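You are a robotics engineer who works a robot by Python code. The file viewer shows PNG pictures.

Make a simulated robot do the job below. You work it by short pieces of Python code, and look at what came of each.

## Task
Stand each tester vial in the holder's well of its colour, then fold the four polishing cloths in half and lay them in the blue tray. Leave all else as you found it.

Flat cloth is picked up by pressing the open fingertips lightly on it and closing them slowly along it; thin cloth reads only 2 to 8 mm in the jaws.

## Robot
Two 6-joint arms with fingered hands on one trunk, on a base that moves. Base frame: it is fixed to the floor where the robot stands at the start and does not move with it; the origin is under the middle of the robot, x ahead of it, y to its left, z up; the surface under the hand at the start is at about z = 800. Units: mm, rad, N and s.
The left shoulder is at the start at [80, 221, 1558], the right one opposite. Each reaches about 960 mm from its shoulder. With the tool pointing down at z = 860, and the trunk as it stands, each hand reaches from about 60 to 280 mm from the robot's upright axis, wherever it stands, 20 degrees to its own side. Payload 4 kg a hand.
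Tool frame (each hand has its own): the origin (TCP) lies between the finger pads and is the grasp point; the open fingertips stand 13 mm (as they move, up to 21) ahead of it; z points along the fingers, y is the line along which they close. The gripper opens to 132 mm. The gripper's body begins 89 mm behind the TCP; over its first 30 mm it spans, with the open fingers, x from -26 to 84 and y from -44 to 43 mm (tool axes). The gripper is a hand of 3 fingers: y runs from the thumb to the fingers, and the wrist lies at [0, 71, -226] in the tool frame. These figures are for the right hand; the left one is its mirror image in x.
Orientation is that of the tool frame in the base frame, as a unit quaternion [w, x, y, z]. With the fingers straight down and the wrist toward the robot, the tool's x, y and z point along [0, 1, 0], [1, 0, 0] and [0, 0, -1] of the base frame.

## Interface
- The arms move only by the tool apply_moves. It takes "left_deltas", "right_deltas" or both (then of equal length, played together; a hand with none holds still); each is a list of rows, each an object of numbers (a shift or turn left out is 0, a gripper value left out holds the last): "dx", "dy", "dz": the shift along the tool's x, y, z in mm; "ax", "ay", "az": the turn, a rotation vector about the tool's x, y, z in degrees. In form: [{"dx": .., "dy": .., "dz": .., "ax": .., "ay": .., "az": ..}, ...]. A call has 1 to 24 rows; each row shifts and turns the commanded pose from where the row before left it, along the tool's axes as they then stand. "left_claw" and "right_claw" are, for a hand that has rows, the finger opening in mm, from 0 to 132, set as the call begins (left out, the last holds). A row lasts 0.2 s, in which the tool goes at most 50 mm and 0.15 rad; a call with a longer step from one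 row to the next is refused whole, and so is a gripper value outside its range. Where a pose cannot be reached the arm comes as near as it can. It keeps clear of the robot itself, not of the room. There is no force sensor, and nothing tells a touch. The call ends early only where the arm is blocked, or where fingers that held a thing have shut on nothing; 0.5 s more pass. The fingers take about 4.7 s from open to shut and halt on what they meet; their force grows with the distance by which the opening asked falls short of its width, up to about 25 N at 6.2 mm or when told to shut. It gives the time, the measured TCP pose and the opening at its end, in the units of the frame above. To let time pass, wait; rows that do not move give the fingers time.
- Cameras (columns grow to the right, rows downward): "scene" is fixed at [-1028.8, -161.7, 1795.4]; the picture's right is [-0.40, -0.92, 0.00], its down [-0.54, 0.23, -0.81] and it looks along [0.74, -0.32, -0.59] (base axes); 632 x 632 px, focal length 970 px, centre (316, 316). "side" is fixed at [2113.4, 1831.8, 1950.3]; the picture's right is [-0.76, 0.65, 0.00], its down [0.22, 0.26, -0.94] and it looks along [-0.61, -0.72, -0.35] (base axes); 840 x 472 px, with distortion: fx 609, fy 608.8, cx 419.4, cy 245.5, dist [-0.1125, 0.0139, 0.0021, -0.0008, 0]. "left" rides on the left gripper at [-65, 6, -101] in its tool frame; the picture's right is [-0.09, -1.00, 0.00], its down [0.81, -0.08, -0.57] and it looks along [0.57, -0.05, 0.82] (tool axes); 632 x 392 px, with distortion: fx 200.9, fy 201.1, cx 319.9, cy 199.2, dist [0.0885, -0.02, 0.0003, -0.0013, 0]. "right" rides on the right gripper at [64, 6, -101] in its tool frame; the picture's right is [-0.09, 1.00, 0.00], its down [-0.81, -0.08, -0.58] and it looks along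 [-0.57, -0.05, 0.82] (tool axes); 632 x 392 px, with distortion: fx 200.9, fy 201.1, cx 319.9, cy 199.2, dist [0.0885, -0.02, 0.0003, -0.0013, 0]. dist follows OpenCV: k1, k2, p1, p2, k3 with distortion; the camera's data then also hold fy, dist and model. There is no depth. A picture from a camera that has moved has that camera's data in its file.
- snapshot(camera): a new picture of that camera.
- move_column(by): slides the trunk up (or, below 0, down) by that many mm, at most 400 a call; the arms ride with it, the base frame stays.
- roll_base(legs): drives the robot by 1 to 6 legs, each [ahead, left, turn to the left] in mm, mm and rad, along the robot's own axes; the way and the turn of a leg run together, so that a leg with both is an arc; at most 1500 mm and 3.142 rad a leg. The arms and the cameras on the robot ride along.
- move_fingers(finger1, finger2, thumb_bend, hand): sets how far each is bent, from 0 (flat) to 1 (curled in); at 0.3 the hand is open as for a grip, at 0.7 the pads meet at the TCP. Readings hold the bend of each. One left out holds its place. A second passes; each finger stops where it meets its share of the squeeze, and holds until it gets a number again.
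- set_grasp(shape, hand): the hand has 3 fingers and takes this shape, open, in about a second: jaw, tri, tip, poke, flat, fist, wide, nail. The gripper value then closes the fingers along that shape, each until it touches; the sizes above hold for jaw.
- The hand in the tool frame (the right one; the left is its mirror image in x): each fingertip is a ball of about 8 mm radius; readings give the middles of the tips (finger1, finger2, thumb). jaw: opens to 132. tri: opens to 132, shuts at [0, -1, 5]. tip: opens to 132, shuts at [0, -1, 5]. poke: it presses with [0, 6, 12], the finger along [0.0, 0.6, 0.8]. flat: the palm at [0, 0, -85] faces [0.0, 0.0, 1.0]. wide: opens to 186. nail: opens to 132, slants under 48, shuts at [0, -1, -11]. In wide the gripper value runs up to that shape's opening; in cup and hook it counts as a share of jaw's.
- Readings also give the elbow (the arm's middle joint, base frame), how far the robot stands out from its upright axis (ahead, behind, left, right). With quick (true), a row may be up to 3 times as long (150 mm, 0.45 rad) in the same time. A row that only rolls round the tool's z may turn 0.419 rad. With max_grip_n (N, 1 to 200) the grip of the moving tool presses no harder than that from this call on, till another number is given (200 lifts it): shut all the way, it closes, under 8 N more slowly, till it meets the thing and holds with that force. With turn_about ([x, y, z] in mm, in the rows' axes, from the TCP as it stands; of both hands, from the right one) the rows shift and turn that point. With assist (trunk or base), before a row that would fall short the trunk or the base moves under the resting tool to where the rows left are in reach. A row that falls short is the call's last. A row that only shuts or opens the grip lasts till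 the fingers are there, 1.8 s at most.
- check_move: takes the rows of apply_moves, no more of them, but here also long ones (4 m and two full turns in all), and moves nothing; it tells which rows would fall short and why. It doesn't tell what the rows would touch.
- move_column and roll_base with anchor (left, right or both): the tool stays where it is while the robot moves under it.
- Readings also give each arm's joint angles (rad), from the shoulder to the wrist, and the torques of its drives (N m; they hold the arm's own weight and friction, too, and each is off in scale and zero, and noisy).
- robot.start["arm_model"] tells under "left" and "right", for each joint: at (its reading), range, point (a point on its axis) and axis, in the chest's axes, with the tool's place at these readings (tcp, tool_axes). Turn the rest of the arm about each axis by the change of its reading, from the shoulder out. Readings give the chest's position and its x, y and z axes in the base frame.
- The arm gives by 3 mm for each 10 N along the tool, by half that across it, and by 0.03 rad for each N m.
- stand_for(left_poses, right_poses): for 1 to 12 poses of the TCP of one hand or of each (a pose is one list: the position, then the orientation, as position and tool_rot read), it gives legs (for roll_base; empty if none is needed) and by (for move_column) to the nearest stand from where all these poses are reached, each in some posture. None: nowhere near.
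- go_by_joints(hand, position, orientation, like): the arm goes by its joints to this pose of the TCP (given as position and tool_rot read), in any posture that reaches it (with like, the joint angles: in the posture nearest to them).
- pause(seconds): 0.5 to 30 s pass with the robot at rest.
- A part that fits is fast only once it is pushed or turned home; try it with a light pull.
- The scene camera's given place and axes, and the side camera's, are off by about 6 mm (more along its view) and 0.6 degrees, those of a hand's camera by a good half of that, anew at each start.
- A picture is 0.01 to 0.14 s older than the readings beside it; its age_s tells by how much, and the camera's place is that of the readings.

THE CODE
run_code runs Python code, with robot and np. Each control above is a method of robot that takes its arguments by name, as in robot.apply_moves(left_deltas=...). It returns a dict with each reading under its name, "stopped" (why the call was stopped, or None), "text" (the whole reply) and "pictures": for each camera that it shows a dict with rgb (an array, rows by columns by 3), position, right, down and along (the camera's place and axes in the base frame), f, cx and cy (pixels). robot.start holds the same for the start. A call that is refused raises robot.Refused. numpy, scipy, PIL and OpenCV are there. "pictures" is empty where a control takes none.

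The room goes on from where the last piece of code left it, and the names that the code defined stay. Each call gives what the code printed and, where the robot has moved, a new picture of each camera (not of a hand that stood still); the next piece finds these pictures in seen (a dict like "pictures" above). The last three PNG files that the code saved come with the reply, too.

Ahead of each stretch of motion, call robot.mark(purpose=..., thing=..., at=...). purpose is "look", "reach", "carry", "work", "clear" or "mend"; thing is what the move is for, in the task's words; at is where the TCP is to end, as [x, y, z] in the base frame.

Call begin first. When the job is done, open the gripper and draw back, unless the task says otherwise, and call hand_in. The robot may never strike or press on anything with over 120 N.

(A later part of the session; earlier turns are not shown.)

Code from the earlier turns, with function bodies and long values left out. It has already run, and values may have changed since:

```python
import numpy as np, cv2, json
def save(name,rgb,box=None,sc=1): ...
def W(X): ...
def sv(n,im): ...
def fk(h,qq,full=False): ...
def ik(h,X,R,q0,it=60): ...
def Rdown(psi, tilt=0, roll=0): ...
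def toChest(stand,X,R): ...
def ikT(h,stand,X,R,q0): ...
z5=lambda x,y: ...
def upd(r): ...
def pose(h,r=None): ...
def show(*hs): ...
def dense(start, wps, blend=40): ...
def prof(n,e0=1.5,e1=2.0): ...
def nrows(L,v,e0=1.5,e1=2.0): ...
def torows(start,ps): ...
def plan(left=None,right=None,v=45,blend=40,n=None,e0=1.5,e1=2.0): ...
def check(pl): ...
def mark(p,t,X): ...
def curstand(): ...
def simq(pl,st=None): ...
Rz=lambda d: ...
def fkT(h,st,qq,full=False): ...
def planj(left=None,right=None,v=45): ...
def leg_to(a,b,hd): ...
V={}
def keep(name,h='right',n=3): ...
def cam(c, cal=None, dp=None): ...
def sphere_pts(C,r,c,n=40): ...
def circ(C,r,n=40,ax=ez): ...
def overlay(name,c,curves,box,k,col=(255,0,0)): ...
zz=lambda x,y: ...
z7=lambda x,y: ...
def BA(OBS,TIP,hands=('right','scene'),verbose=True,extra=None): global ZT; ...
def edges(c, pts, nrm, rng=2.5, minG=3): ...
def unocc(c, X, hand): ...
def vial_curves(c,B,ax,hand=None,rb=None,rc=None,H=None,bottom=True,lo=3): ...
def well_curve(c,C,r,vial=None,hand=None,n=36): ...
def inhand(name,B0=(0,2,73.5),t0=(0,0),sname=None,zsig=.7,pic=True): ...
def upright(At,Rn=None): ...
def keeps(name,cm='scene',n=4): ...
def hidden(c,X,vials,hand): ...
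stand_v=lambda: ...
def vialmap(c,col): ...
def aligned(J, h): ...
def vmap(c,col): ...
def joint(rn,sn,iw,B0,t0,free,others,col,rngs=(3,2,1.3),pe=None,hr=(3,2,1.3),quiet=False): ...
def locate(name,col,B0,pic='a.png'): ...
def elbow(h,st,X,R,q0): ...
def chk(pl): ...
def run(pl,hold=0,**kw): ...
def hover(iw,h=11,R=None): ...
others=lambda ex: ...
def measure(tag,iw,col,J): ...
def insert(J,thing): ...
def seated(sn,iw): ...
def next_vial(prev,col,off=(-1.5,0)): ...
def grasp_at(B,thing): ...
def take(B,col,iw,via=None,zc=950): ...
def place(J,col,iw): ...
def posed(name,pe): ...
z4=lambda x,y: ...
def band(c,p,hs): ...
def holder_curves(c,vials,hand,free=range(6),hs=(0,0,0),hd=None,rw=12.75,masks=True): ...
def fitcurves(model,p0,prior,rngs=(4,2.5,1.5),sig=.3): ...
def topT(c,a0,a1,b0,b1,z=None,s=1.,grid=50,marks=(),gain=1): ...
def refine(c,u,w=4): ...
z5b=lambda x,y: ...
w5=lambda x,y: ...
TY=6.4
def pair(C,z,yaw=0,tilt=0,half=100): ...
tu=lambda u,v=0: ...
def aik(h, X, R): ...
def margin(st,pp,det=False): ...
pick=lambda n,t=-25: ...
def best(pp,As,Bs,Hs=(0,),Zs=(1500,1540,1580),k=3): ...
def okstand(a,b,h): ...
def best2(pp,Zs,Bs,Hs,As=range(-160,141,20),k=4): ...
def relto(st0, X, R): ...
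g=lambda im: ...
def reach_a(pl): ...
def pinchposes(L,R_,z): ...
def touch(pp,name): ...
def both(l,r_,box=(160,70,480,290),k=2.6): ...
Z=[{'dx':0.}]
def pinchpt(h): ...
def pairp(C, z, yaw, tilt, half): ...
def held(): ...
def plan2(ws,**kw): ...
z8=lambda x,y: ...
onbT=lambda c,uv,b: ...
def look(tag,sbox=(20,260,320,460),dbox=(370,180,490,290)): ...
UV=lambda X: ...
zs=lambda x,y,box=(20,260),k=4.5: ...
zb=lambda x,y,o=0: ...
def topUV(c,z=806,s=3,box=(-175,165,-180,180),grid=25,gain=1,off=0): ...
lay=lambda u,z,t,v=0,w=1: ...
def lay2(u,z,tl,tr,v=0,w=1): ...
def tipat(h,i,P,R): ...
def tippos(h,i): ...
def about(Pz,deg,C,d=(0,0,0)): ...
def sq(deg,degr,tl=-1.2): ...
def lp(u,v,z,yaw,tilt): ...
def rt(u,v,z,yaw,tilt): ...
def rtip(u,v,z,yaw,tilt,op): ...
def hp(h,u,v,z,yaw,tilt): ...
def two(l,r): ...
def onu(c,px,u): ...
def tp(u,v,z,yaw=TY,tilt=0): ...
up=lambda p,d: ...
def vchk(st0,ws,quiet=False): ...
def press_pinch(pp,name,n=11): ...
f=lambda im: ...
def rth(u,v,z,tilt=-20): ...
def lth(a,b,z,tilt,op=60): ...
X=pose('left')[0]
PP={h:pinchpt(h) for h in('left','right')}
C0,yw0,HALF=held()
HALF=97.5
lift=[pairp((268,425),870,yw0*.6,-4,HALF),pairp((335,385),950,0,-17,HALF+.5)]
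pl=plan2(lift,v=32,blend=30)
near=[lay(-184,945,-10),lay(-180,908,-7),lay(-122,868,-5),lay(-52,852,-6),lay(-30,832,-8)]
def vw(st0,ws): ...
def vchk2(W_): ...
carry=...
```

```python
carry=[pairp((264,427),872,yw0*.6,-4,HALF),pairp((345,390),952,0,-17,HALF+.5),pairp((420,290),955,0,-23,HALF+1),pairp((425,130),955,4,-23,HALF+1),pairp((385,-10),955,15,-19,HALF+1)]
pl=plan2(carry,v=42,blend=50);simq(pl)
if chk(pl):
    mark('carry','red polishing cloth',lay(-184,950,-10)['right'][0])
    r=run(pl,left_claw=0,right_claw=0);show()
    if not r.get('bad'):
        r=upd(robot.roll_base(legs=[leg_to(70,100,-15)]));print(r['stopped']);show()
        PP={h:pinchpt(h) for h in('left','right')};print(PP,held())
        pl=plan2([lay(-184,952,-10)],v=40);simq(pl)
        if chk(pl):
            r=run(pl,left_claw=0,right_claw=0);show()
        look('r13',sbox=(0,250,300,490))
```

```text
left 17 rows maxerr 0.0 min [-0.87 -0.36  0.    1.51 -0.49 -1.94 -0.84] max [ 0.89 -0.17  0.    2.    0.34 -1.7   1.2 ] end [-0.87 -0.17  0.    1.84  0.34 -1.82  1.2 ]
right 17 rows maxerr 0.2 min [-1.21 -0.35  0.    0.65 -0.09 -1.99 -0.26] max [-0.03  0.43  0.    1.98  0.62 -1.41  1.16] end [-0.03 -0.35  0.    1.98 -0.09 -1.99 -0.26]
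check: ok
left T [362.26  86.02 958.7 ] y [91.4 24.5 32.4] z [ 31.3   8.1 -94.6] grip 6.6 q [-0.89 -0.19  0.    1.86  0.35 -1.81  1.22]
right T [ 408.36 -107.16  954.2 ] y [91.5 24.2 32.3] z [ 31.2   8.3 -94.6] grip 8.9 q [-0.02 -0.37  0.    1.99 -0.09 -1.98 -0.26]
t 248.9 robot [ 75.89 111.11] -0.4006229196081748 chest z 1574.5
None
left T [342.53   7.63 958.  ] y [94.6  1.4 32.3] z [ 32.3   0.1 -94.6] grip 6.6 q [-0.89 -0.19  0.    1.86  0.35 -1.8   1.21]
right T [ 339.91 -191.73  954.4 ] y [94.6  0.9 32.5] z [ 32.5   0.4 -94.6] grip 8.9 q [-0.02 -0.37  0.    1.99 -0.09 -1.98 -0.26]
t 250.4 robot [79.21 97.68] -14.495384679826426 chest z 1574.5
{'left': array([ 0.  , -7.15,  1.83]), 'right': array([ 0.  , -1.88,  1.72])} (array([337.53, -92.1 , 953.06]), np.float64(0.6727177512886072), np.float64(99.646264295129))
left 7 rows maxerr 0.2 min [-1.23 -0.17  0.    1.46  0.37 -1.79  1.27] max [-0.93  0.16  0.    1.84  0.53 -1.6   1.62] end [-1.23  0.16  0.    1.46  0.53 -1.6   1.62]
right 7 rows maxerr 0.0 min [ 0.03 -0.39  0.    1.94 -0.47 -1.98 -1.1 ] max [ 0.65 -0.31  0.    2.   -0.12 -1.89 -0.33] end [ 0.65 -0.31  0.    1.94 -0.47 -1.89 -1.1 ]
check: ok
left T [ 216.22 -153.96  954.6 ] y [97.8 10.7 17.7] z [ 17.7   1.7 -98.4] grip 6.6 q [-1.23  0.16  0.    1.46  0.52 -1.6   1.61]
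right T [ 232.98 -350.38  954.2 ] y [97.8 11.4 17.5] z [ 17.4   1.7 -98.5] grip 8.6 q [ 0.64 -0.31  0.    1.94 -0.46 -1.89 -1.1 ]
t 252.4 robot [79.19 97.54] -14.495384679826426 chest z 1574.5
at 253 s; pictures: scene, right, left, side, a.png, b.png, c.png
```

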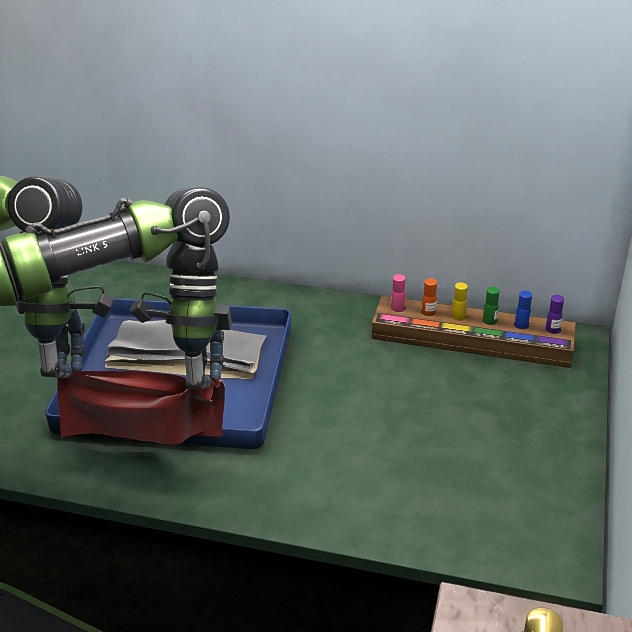

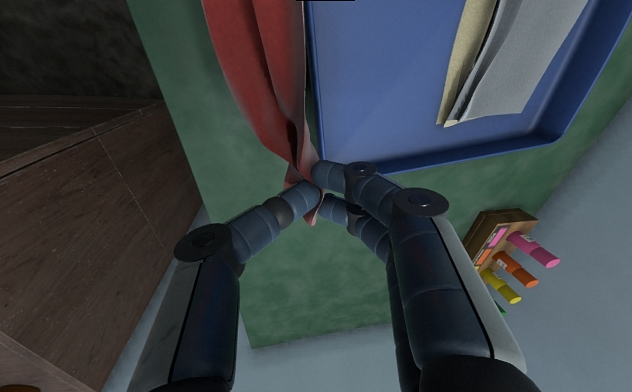

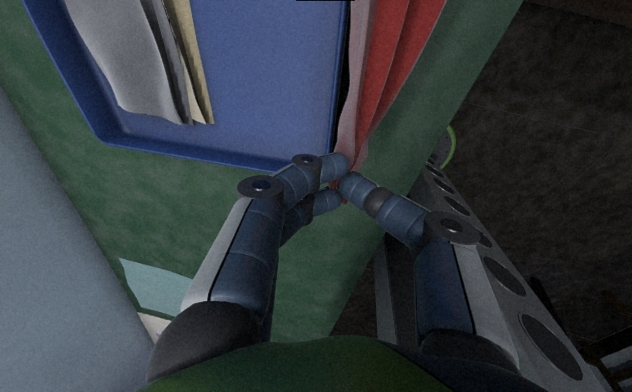

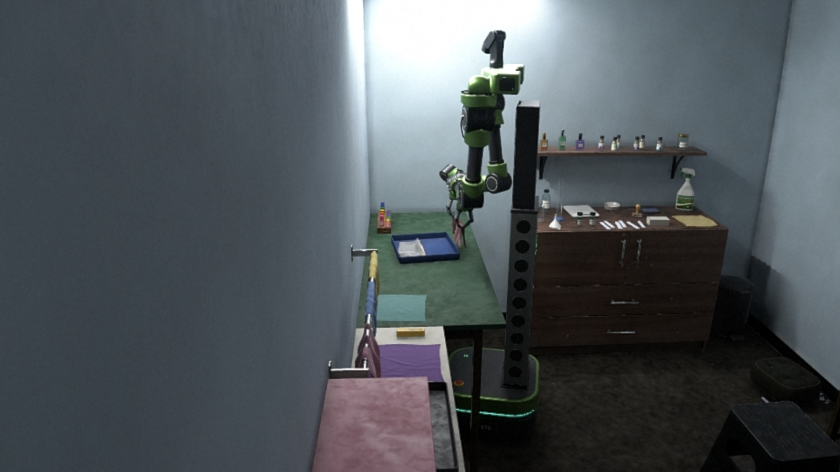

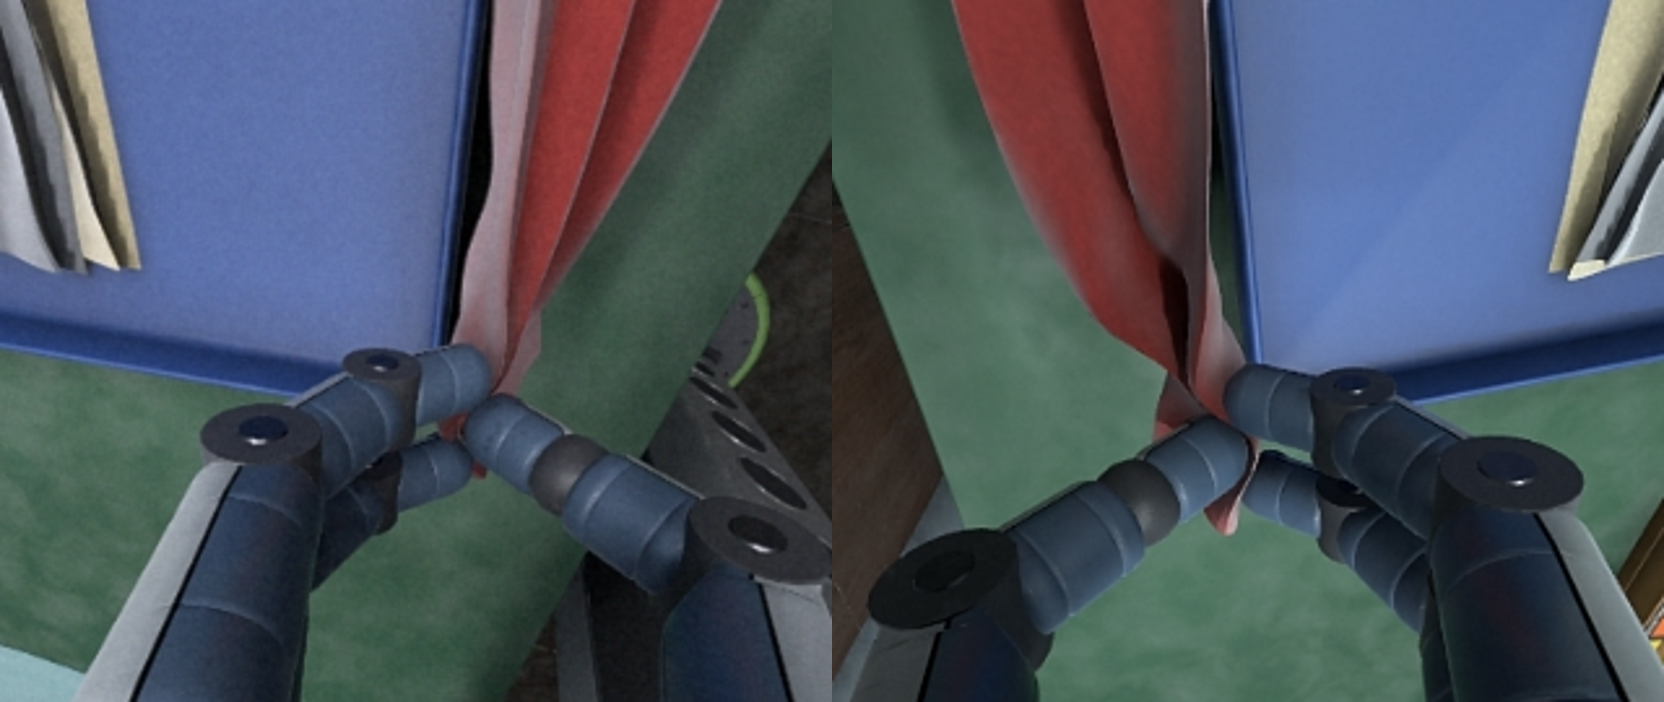

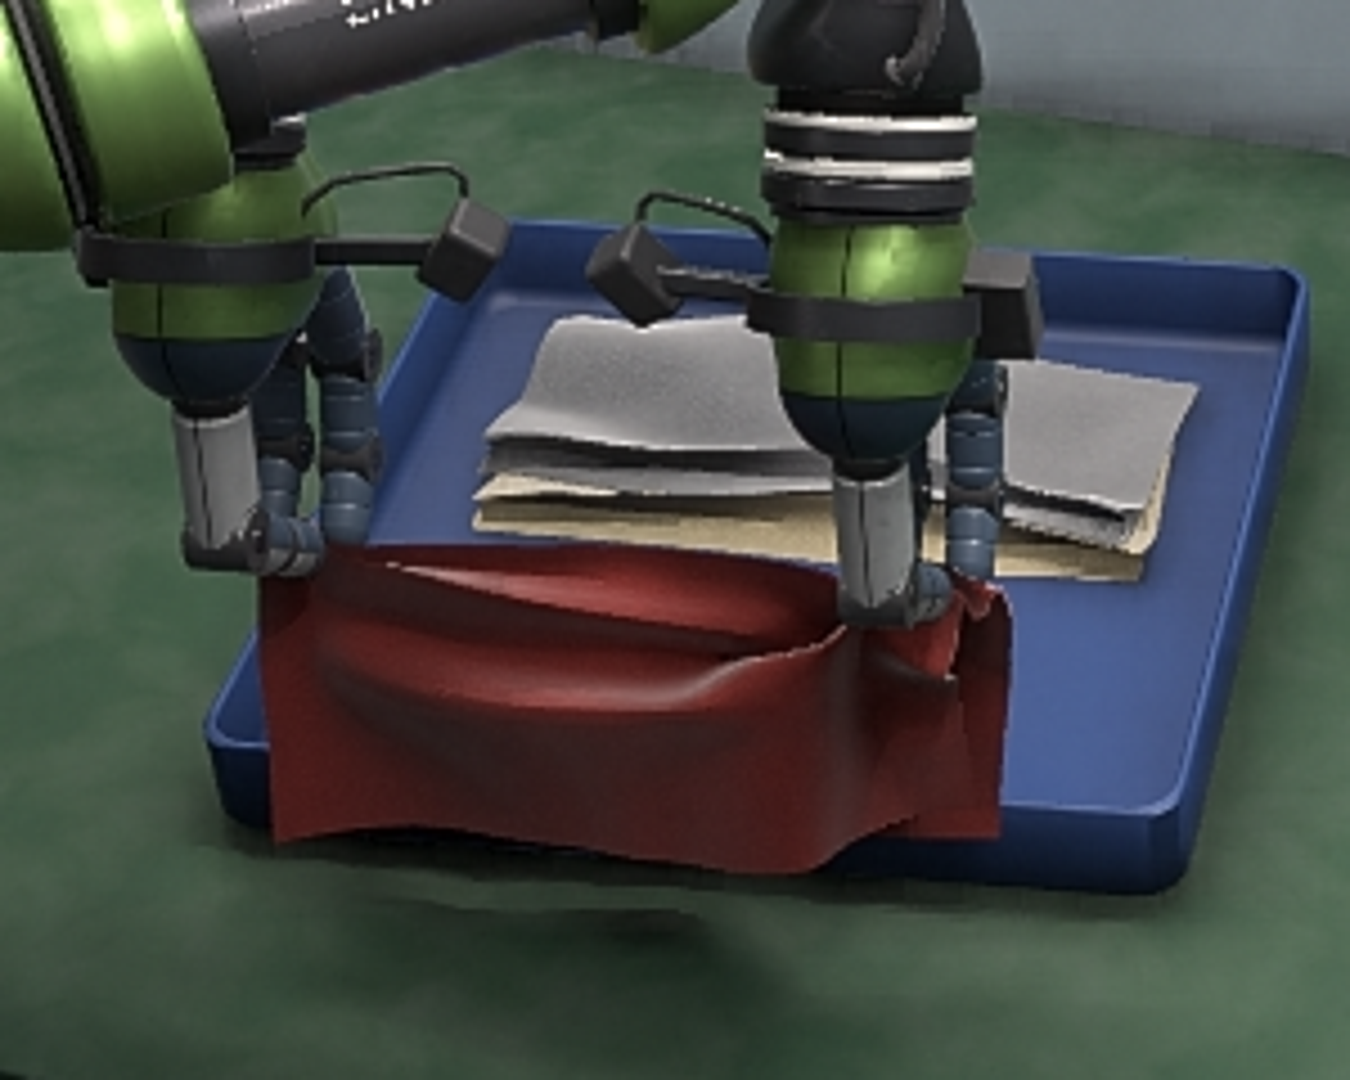

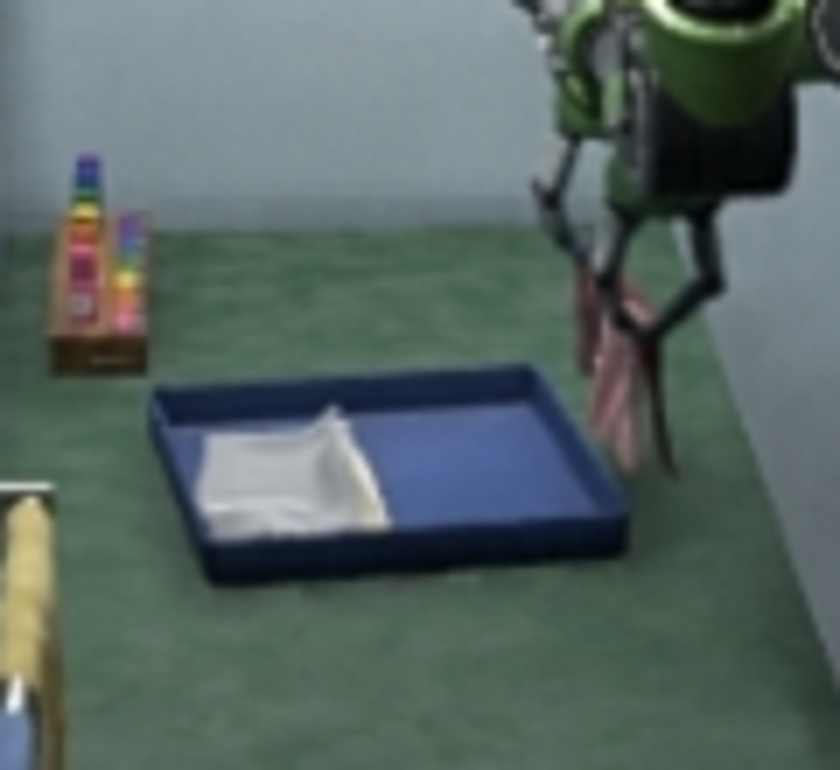

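```python
ws=[lay(-180,910,-7),lay(-124,868,-5),lay(-56,852,-6)]
pl=plan2(ws,v=26,blend=20);simq(pl)
if chk(pl):
    mark('carry','red polishing cloth',pl['right'][-1][0])
    r=run(pl,left_claw=0,right_claw=0);show()
    look('r14')
    sv('t.png',np.concatenate([topUV(cam(V['r14l']),z=808,s=4,box=(-170,30,0,160),grid=20,gain=1.4),topUV(cam(V['r14r']),z=808,s=4,box=(-170,30,-160,0),grid=20,gain=1.4)],1))
```

```text
left 9 rows maxerr 0.3 min [-1.23  0.16  0.    0.96  0.54 -1.57  1.16] max [-0.92  0.3   0.    1.42  0.61 -1.47  1.59] end [-0.92  0.3   0.    0.96  0.57 -1.47  1.16]
right 9 rows maxerr 0.2 min [ 0.3  -0.31  0.    1.34 -0.48 -1.87 -1.08] max [ 0.64 -0.    0.    1.9  -0.37 -1.81 -0.67] end [ 0.3  -0.    0.    1.34 -0.37 -1.81 -0.67]
check: ok
left T [ 344.39 -138.04  854.3 ] y [98.8 11.4 10.1] z [  9.9   1.9 -99.5] grip 6.6 q [-0.91  0.3   0.    0.96  0.57 -1.48  1.16]
right T [ 361.46 -334.72  853.6 ] y [98.9 10.7 10. ] z [  9.8   1.6 -99.5] grip 8.6 q [ 0.3   0.01  0.    1.33 -0.36 -1.82 -0.67]
t 255.1 robot [79.19 97.54] -14.495384679826426 chest z 1574.5
at 255 s; pictures: scene, right, left, side, b.png, c.png, t.png
```

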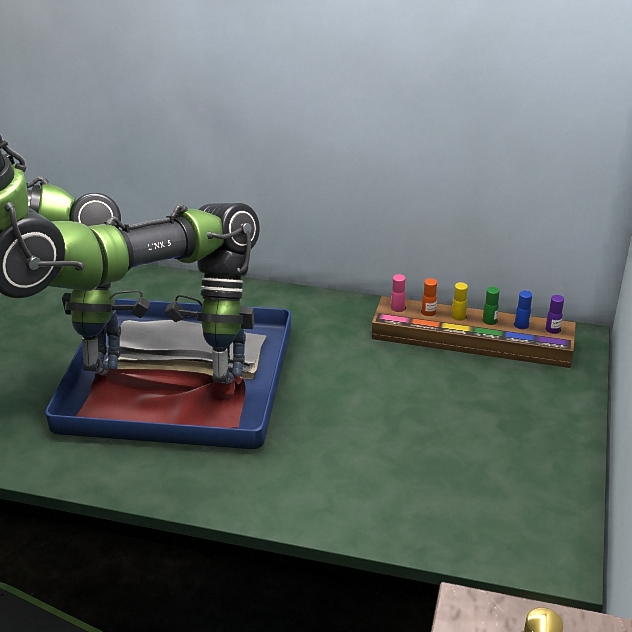

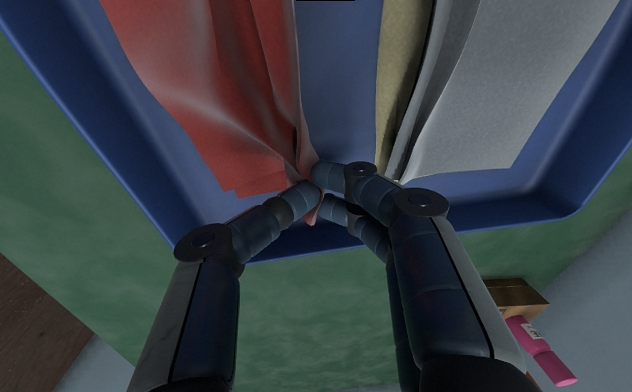

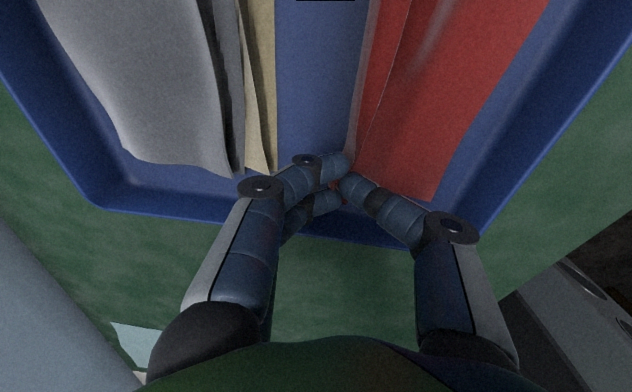

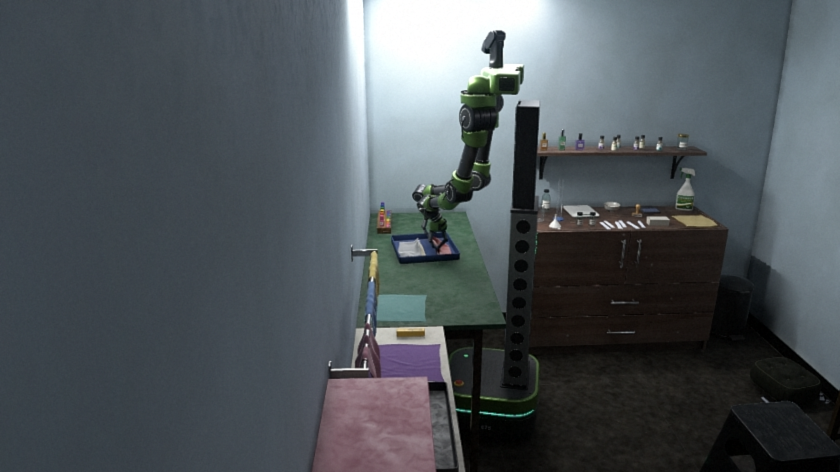

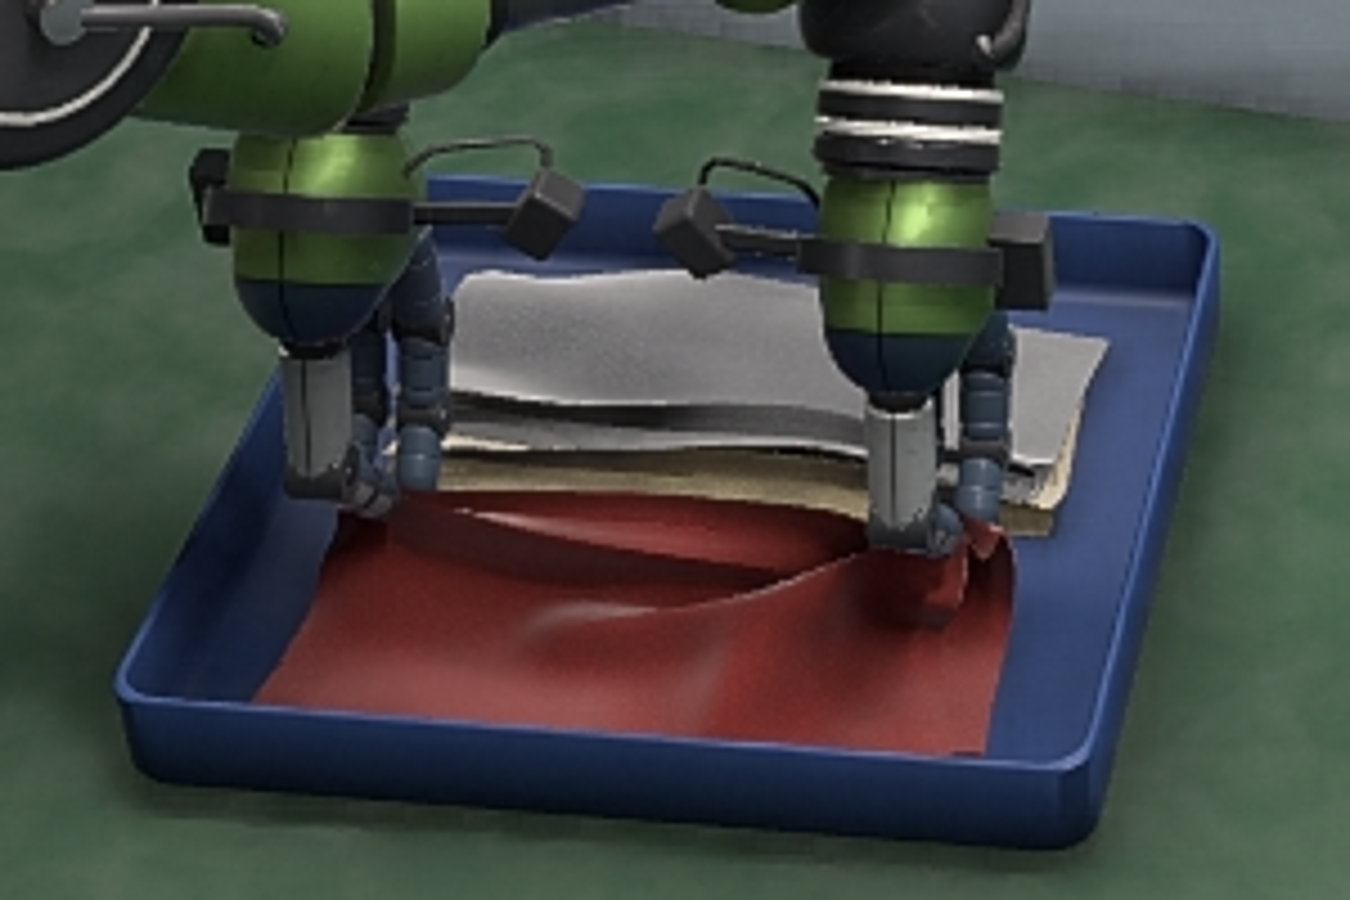

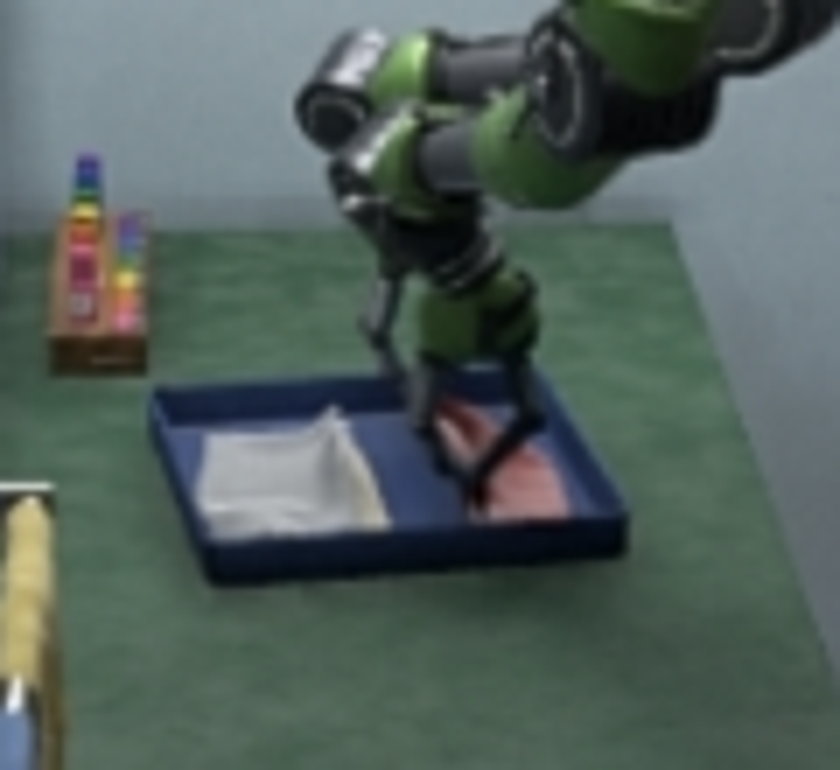

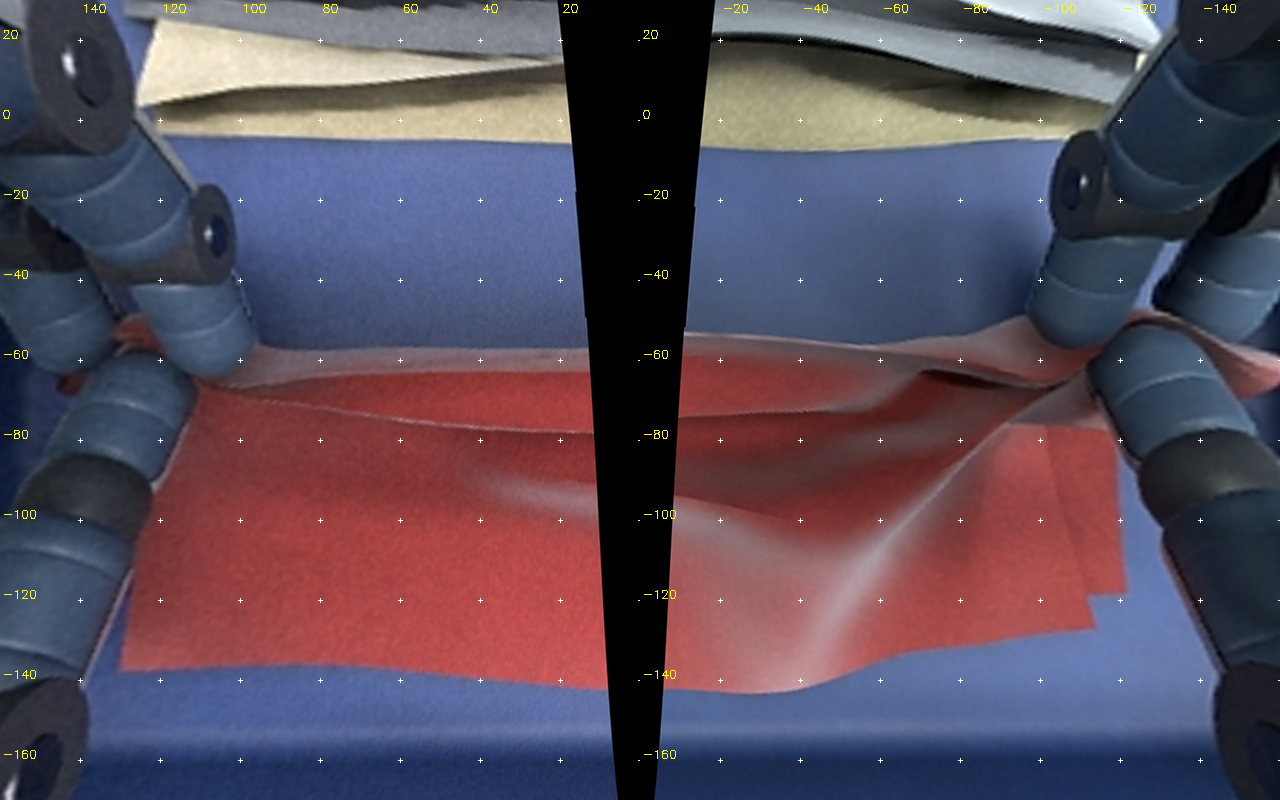

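```python
pl=plan2([lay(-43,841,-3),lay(-33,828,0)],v=11,blend=6);simq(pl)
if chk(pl):
    mark('carry','red polishing cloth',pl['right'][-1][0])
    r=run(pl,left_claw=0,right_claw=0)
    rel=[lay(-32,829,0),lay(-30,832,-1),lay(-28,836,-1),lay(-26,842,-2),lay(-25,853,-4),lay(-28,872,-7,3),lay(-36,890,-10,10),lay(-40,898,-11,15)]
    pl={h:[w[h] for w in rel] for h in('left','right')};simq(pl)
    if chk(pl):
        mark('clear','red polishing cloth',pl['right'][-1][0])
        r=run(pl,left_claw=44,right_claw=44);show()
    look('r15')
    sv('c.png',np.concatenate([topUV(cam(V['r15l']),z=810,s=4,box=(-170,30,0,160),grid=20,gain=1.4),topUV(cam(V['r15r']),z=810,s=4,box=(-170,30,-160,0),grid=20,gain=1.4)],1))
```

```text
left 5 rows maxerr 0.2 min [-0.9   0.31  0.    0.64  0.58 -1.47  0.97] max [-0.82  0.43  0.    0.92  0.65 -1.42  1.14] end [-0.82  0.43  0.    0.64  0.65 -1.42  0.97]
right 5 rows maxerr 0.1 min [ 0.23  0.02  0.    1.06 -0.38 -1.82 -0.66] max [ 0.29  0.15  0.    1.3  -0.37 -1.8  -0.57] end [ 0.23  0.15  0.    1.06 -0.38 -1.8  -0.57]
check: ok
left 8 rows maxerr 0.3 min [-0.92  0.19  0.    0.64  0.49 -1.61  0.97] max [-0.82  0.43  0.    1.26  0.65 -1.42  1.26] end [-0.92  0.19  0.    1.26  0.49 -1.61  1.26]
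right 8 rows maxerr 0.2 min [ 0.23 -0.07  0.    1.06 -0.38 -1.9  -0.68] max [ 0.28  0.15  0.    1.56 -0.31 -1.81 -0.57] end [ 0.28 -0.07  0.    1.56 -0.31 -1.9  -0.68]
check: ok
left T [ 358.22 -121.21  901.6 ] y [97.7 11.  18.4] z [ 18.3   2.2 -98.3] grip 44.2 q [-0.91  0.19  0.    1.26  0.49 -1.62  1.25]
right T [ 374.94 -318.41  900.1 ] y [97.6 10.9 18.8] z [ 18.7   2.6 -98.2] grip 43.6 q [ 0.28 -0.07  0.    1.56 -0.31 -1.9  -0.68]
t 259.4 robot [79.19 97.54] -14.495384679826426 chest z 1574.5
at 259 s; pictures: scene, right, left, side, a.png, b.png, c.png
```

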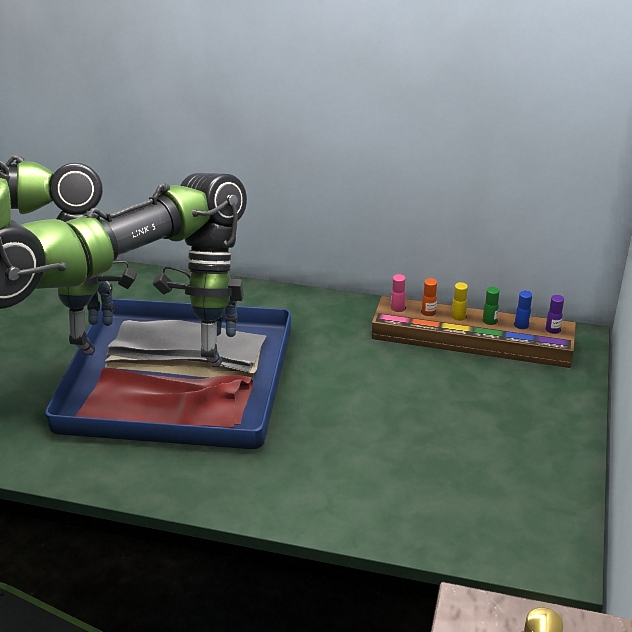

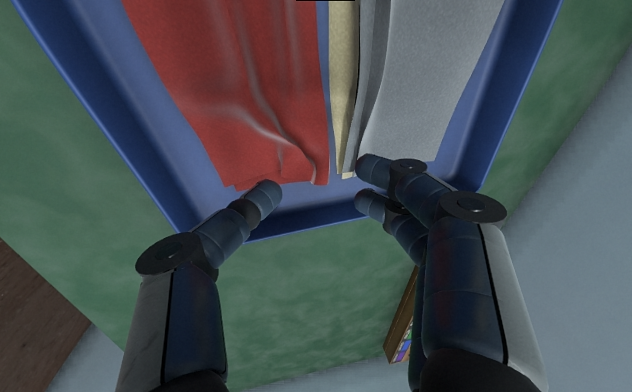

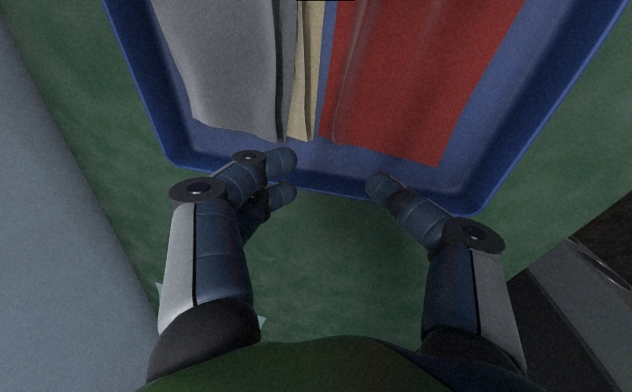

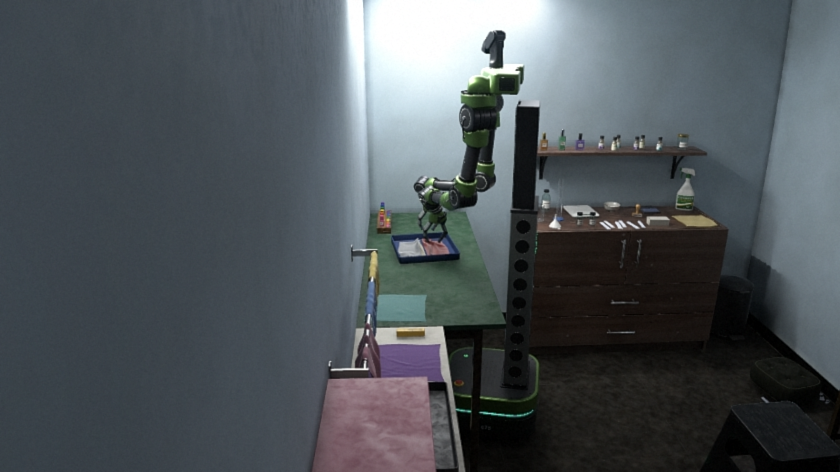

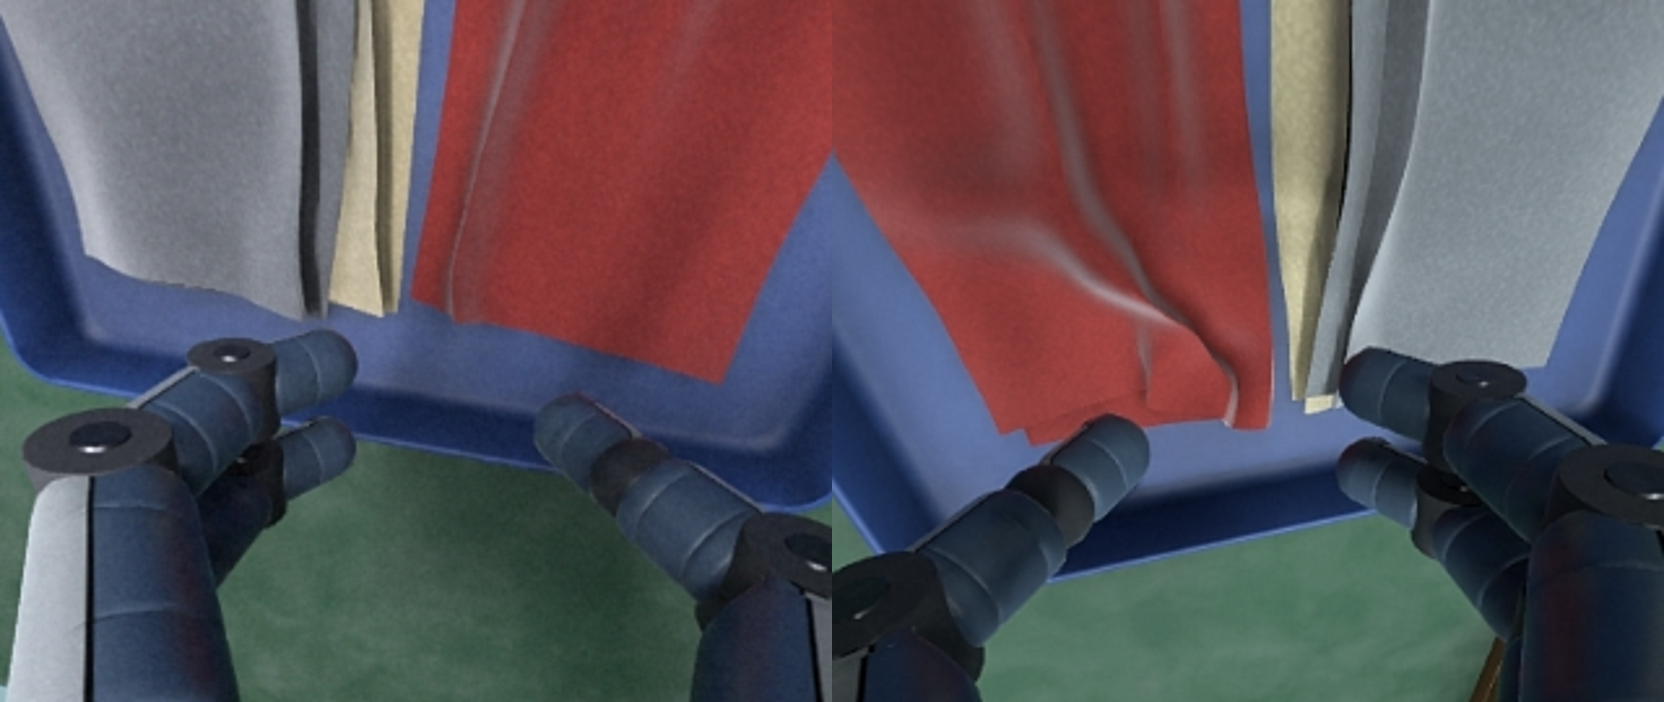

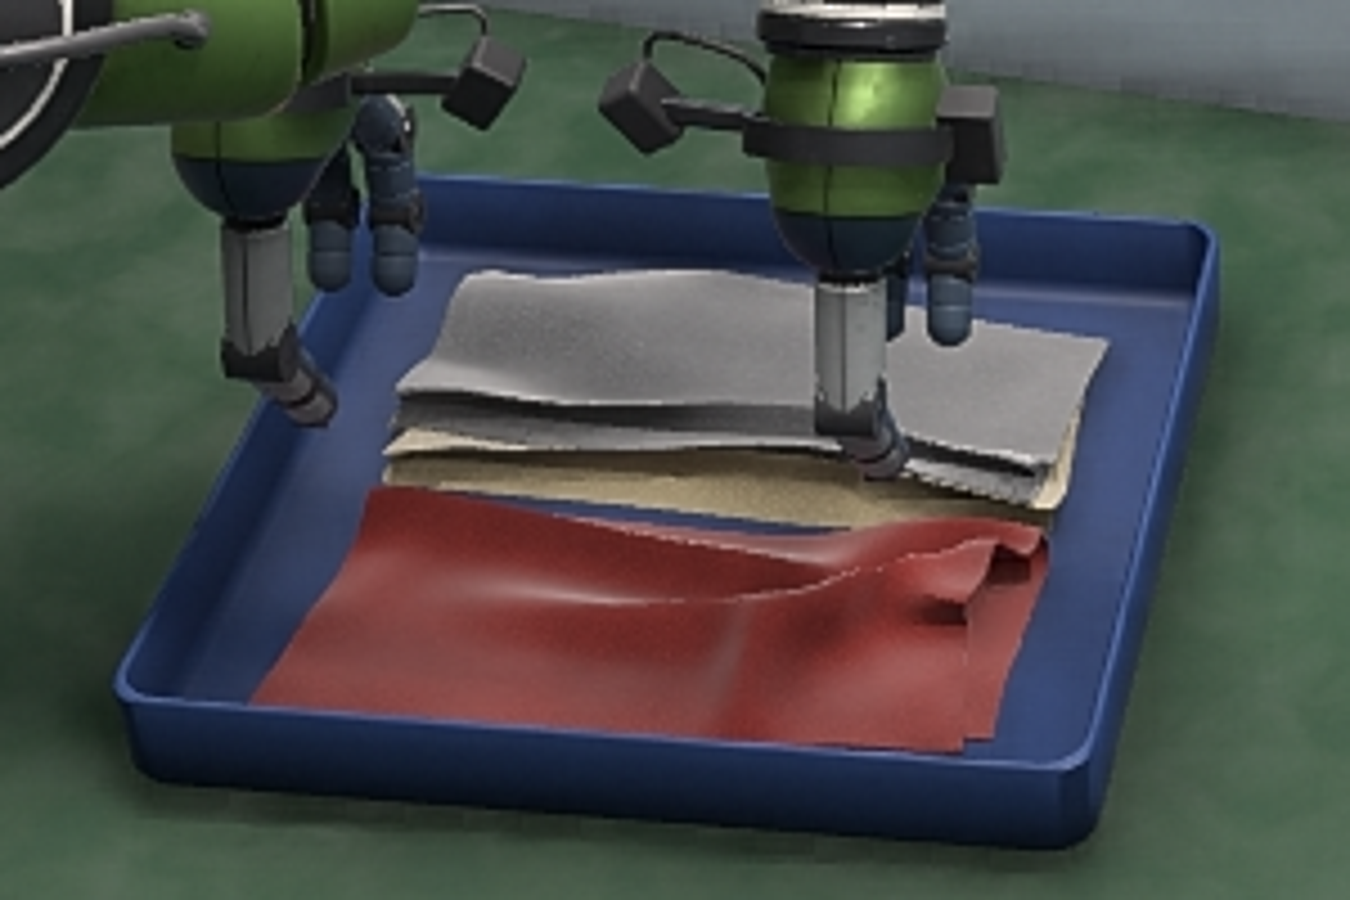

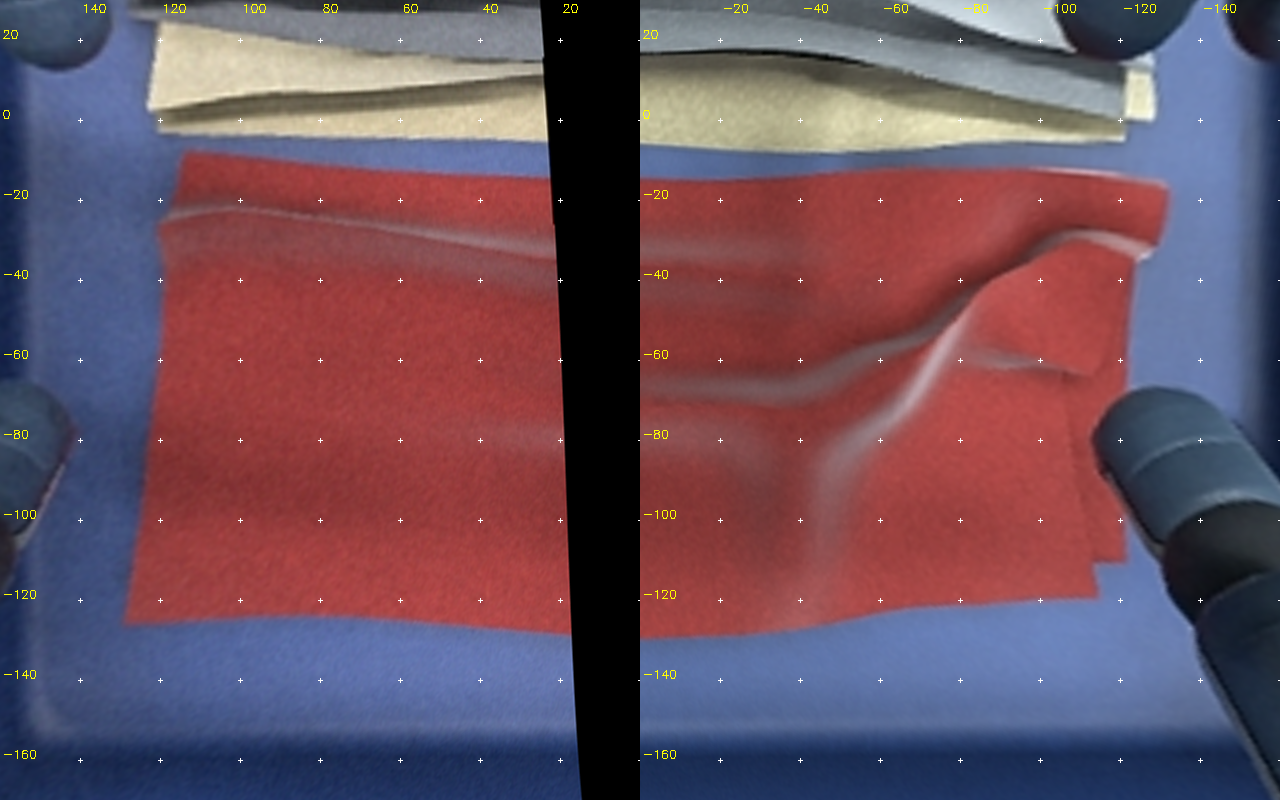

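```python
def rsw(ut,zt,op,df,v=-97):
    D=op+17;t=-np.degrees(np.arcsin((df+1.2)/D));R=Rdown(TY,t)
    return (np.r_[tu(ut,v),zt]-R@np.array([0,-(op/2+8.9),3.4]),R)
pl=plan(right=[rsw(-96,850,14,4),rsw(-100,828,14,2.5),rsw(-100,818,14,2.5)],v=22,blend=10)
pl['right']+=[rsw(-100,815.2,14,2.5)];simq(pl)
if chk(pl):
    mark('work','red polishing cloth',rsw(-115,815.2,74,2.5)[0])
    r=run(pl,right_claw=14);show();print([UV(tippos('right',i))[0] for i in range(3)])
    n=11
    R_=[rsw(-100-15*(i+1)/n,815.4,14+60*(i+1)/n,2.5) for i in range(n)]
    R_+=[rsw(-115,815.4,74,2.5),rsw(-115,822,74,4),rsw(-112,842,74,8),rsw(-104,868,74,14),rsw(-96,882,74,17,-92)]
    pl={'right':R_};simq(pl)
    if chk(pl):
        r=run(pl,right_claw=74);show()
    look('r16')
    sv('c.png',np.concatenate([topUV(cam(V['r16l']),z=810,s=4,box=(-170,30,0,160),grid=20,gain=1.4),topUV(cam(V['r16r']),z=810,s=4,box=(-170,30,-160,0),grid=20,gain=1.4)],1))
```

```text
right 7 rows maxerr 0.2 min [ 0.29 -0.09  0.    1.28 -0.38 -1.88 -0.73] max [ 0.37 -0.04  0.    1.55 -0.32 -1.69 -0.69] end [ 0.36 -0.04  0.    1.28 -0.38 -1.69 -0.69]
check: ok
left T [ 358.3  -121.15  901.6 ] y [97.7 11.  18.4] z [ 18.3   2.2 -98.3] grip 44.2 q [-0.91  0.19  0.    1.26  0.49 -1.62  1.25]
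right T [ 330.44 -336.73  821.6 ] y [98.7 11.2 11.9] z [ 11.8   1.3 -99.3] grip 13.9 q [ 0.36 -0.04  0.    1.29 -0.37 -1.7  -0.69]
t 261.4 robot [79.19 97.54] -14.495384679826426 chest z 1574.6
[array([-69.5, -84.7, 818.1]), array([ -70.7, -108.6,  818.3]), array([-99.6, -97.2, 816. ])]
right 16 rows maxerr 0.2 min [ 0.3  -0.09  0.    1.18 -0.39 -1.86 -0.72] max [ 0.35  0.04  0.    1.56 -0.32 -1.7  -0.63] end [ 0.32 -0.09  0.    1.56 -0.32 -1.86 -0.72]
check: ok
left T [ 358.68 -121.49  901.5 ] y [97.7 11.  18.4] z [ 18.3   2.2 -98.3] grip 44.2 q [-0.91  0.2   0.    1.26  0.49 -1.62  1.25]
right T [ 362.91 -327.71  893.7 ] y [97.4 11.1 19.8] z [ 19.7   2.  -98. ] grip 73.6 q [ 0.32 -0.08  0.    1.57 -0.32 -1.86 -0.72]
t 265.2 robot [79.19 97.54] -14.495384679826426 chest z 1574.5
at 265 s; pictures: scene, right, side, a.png, b.png, c.png
```

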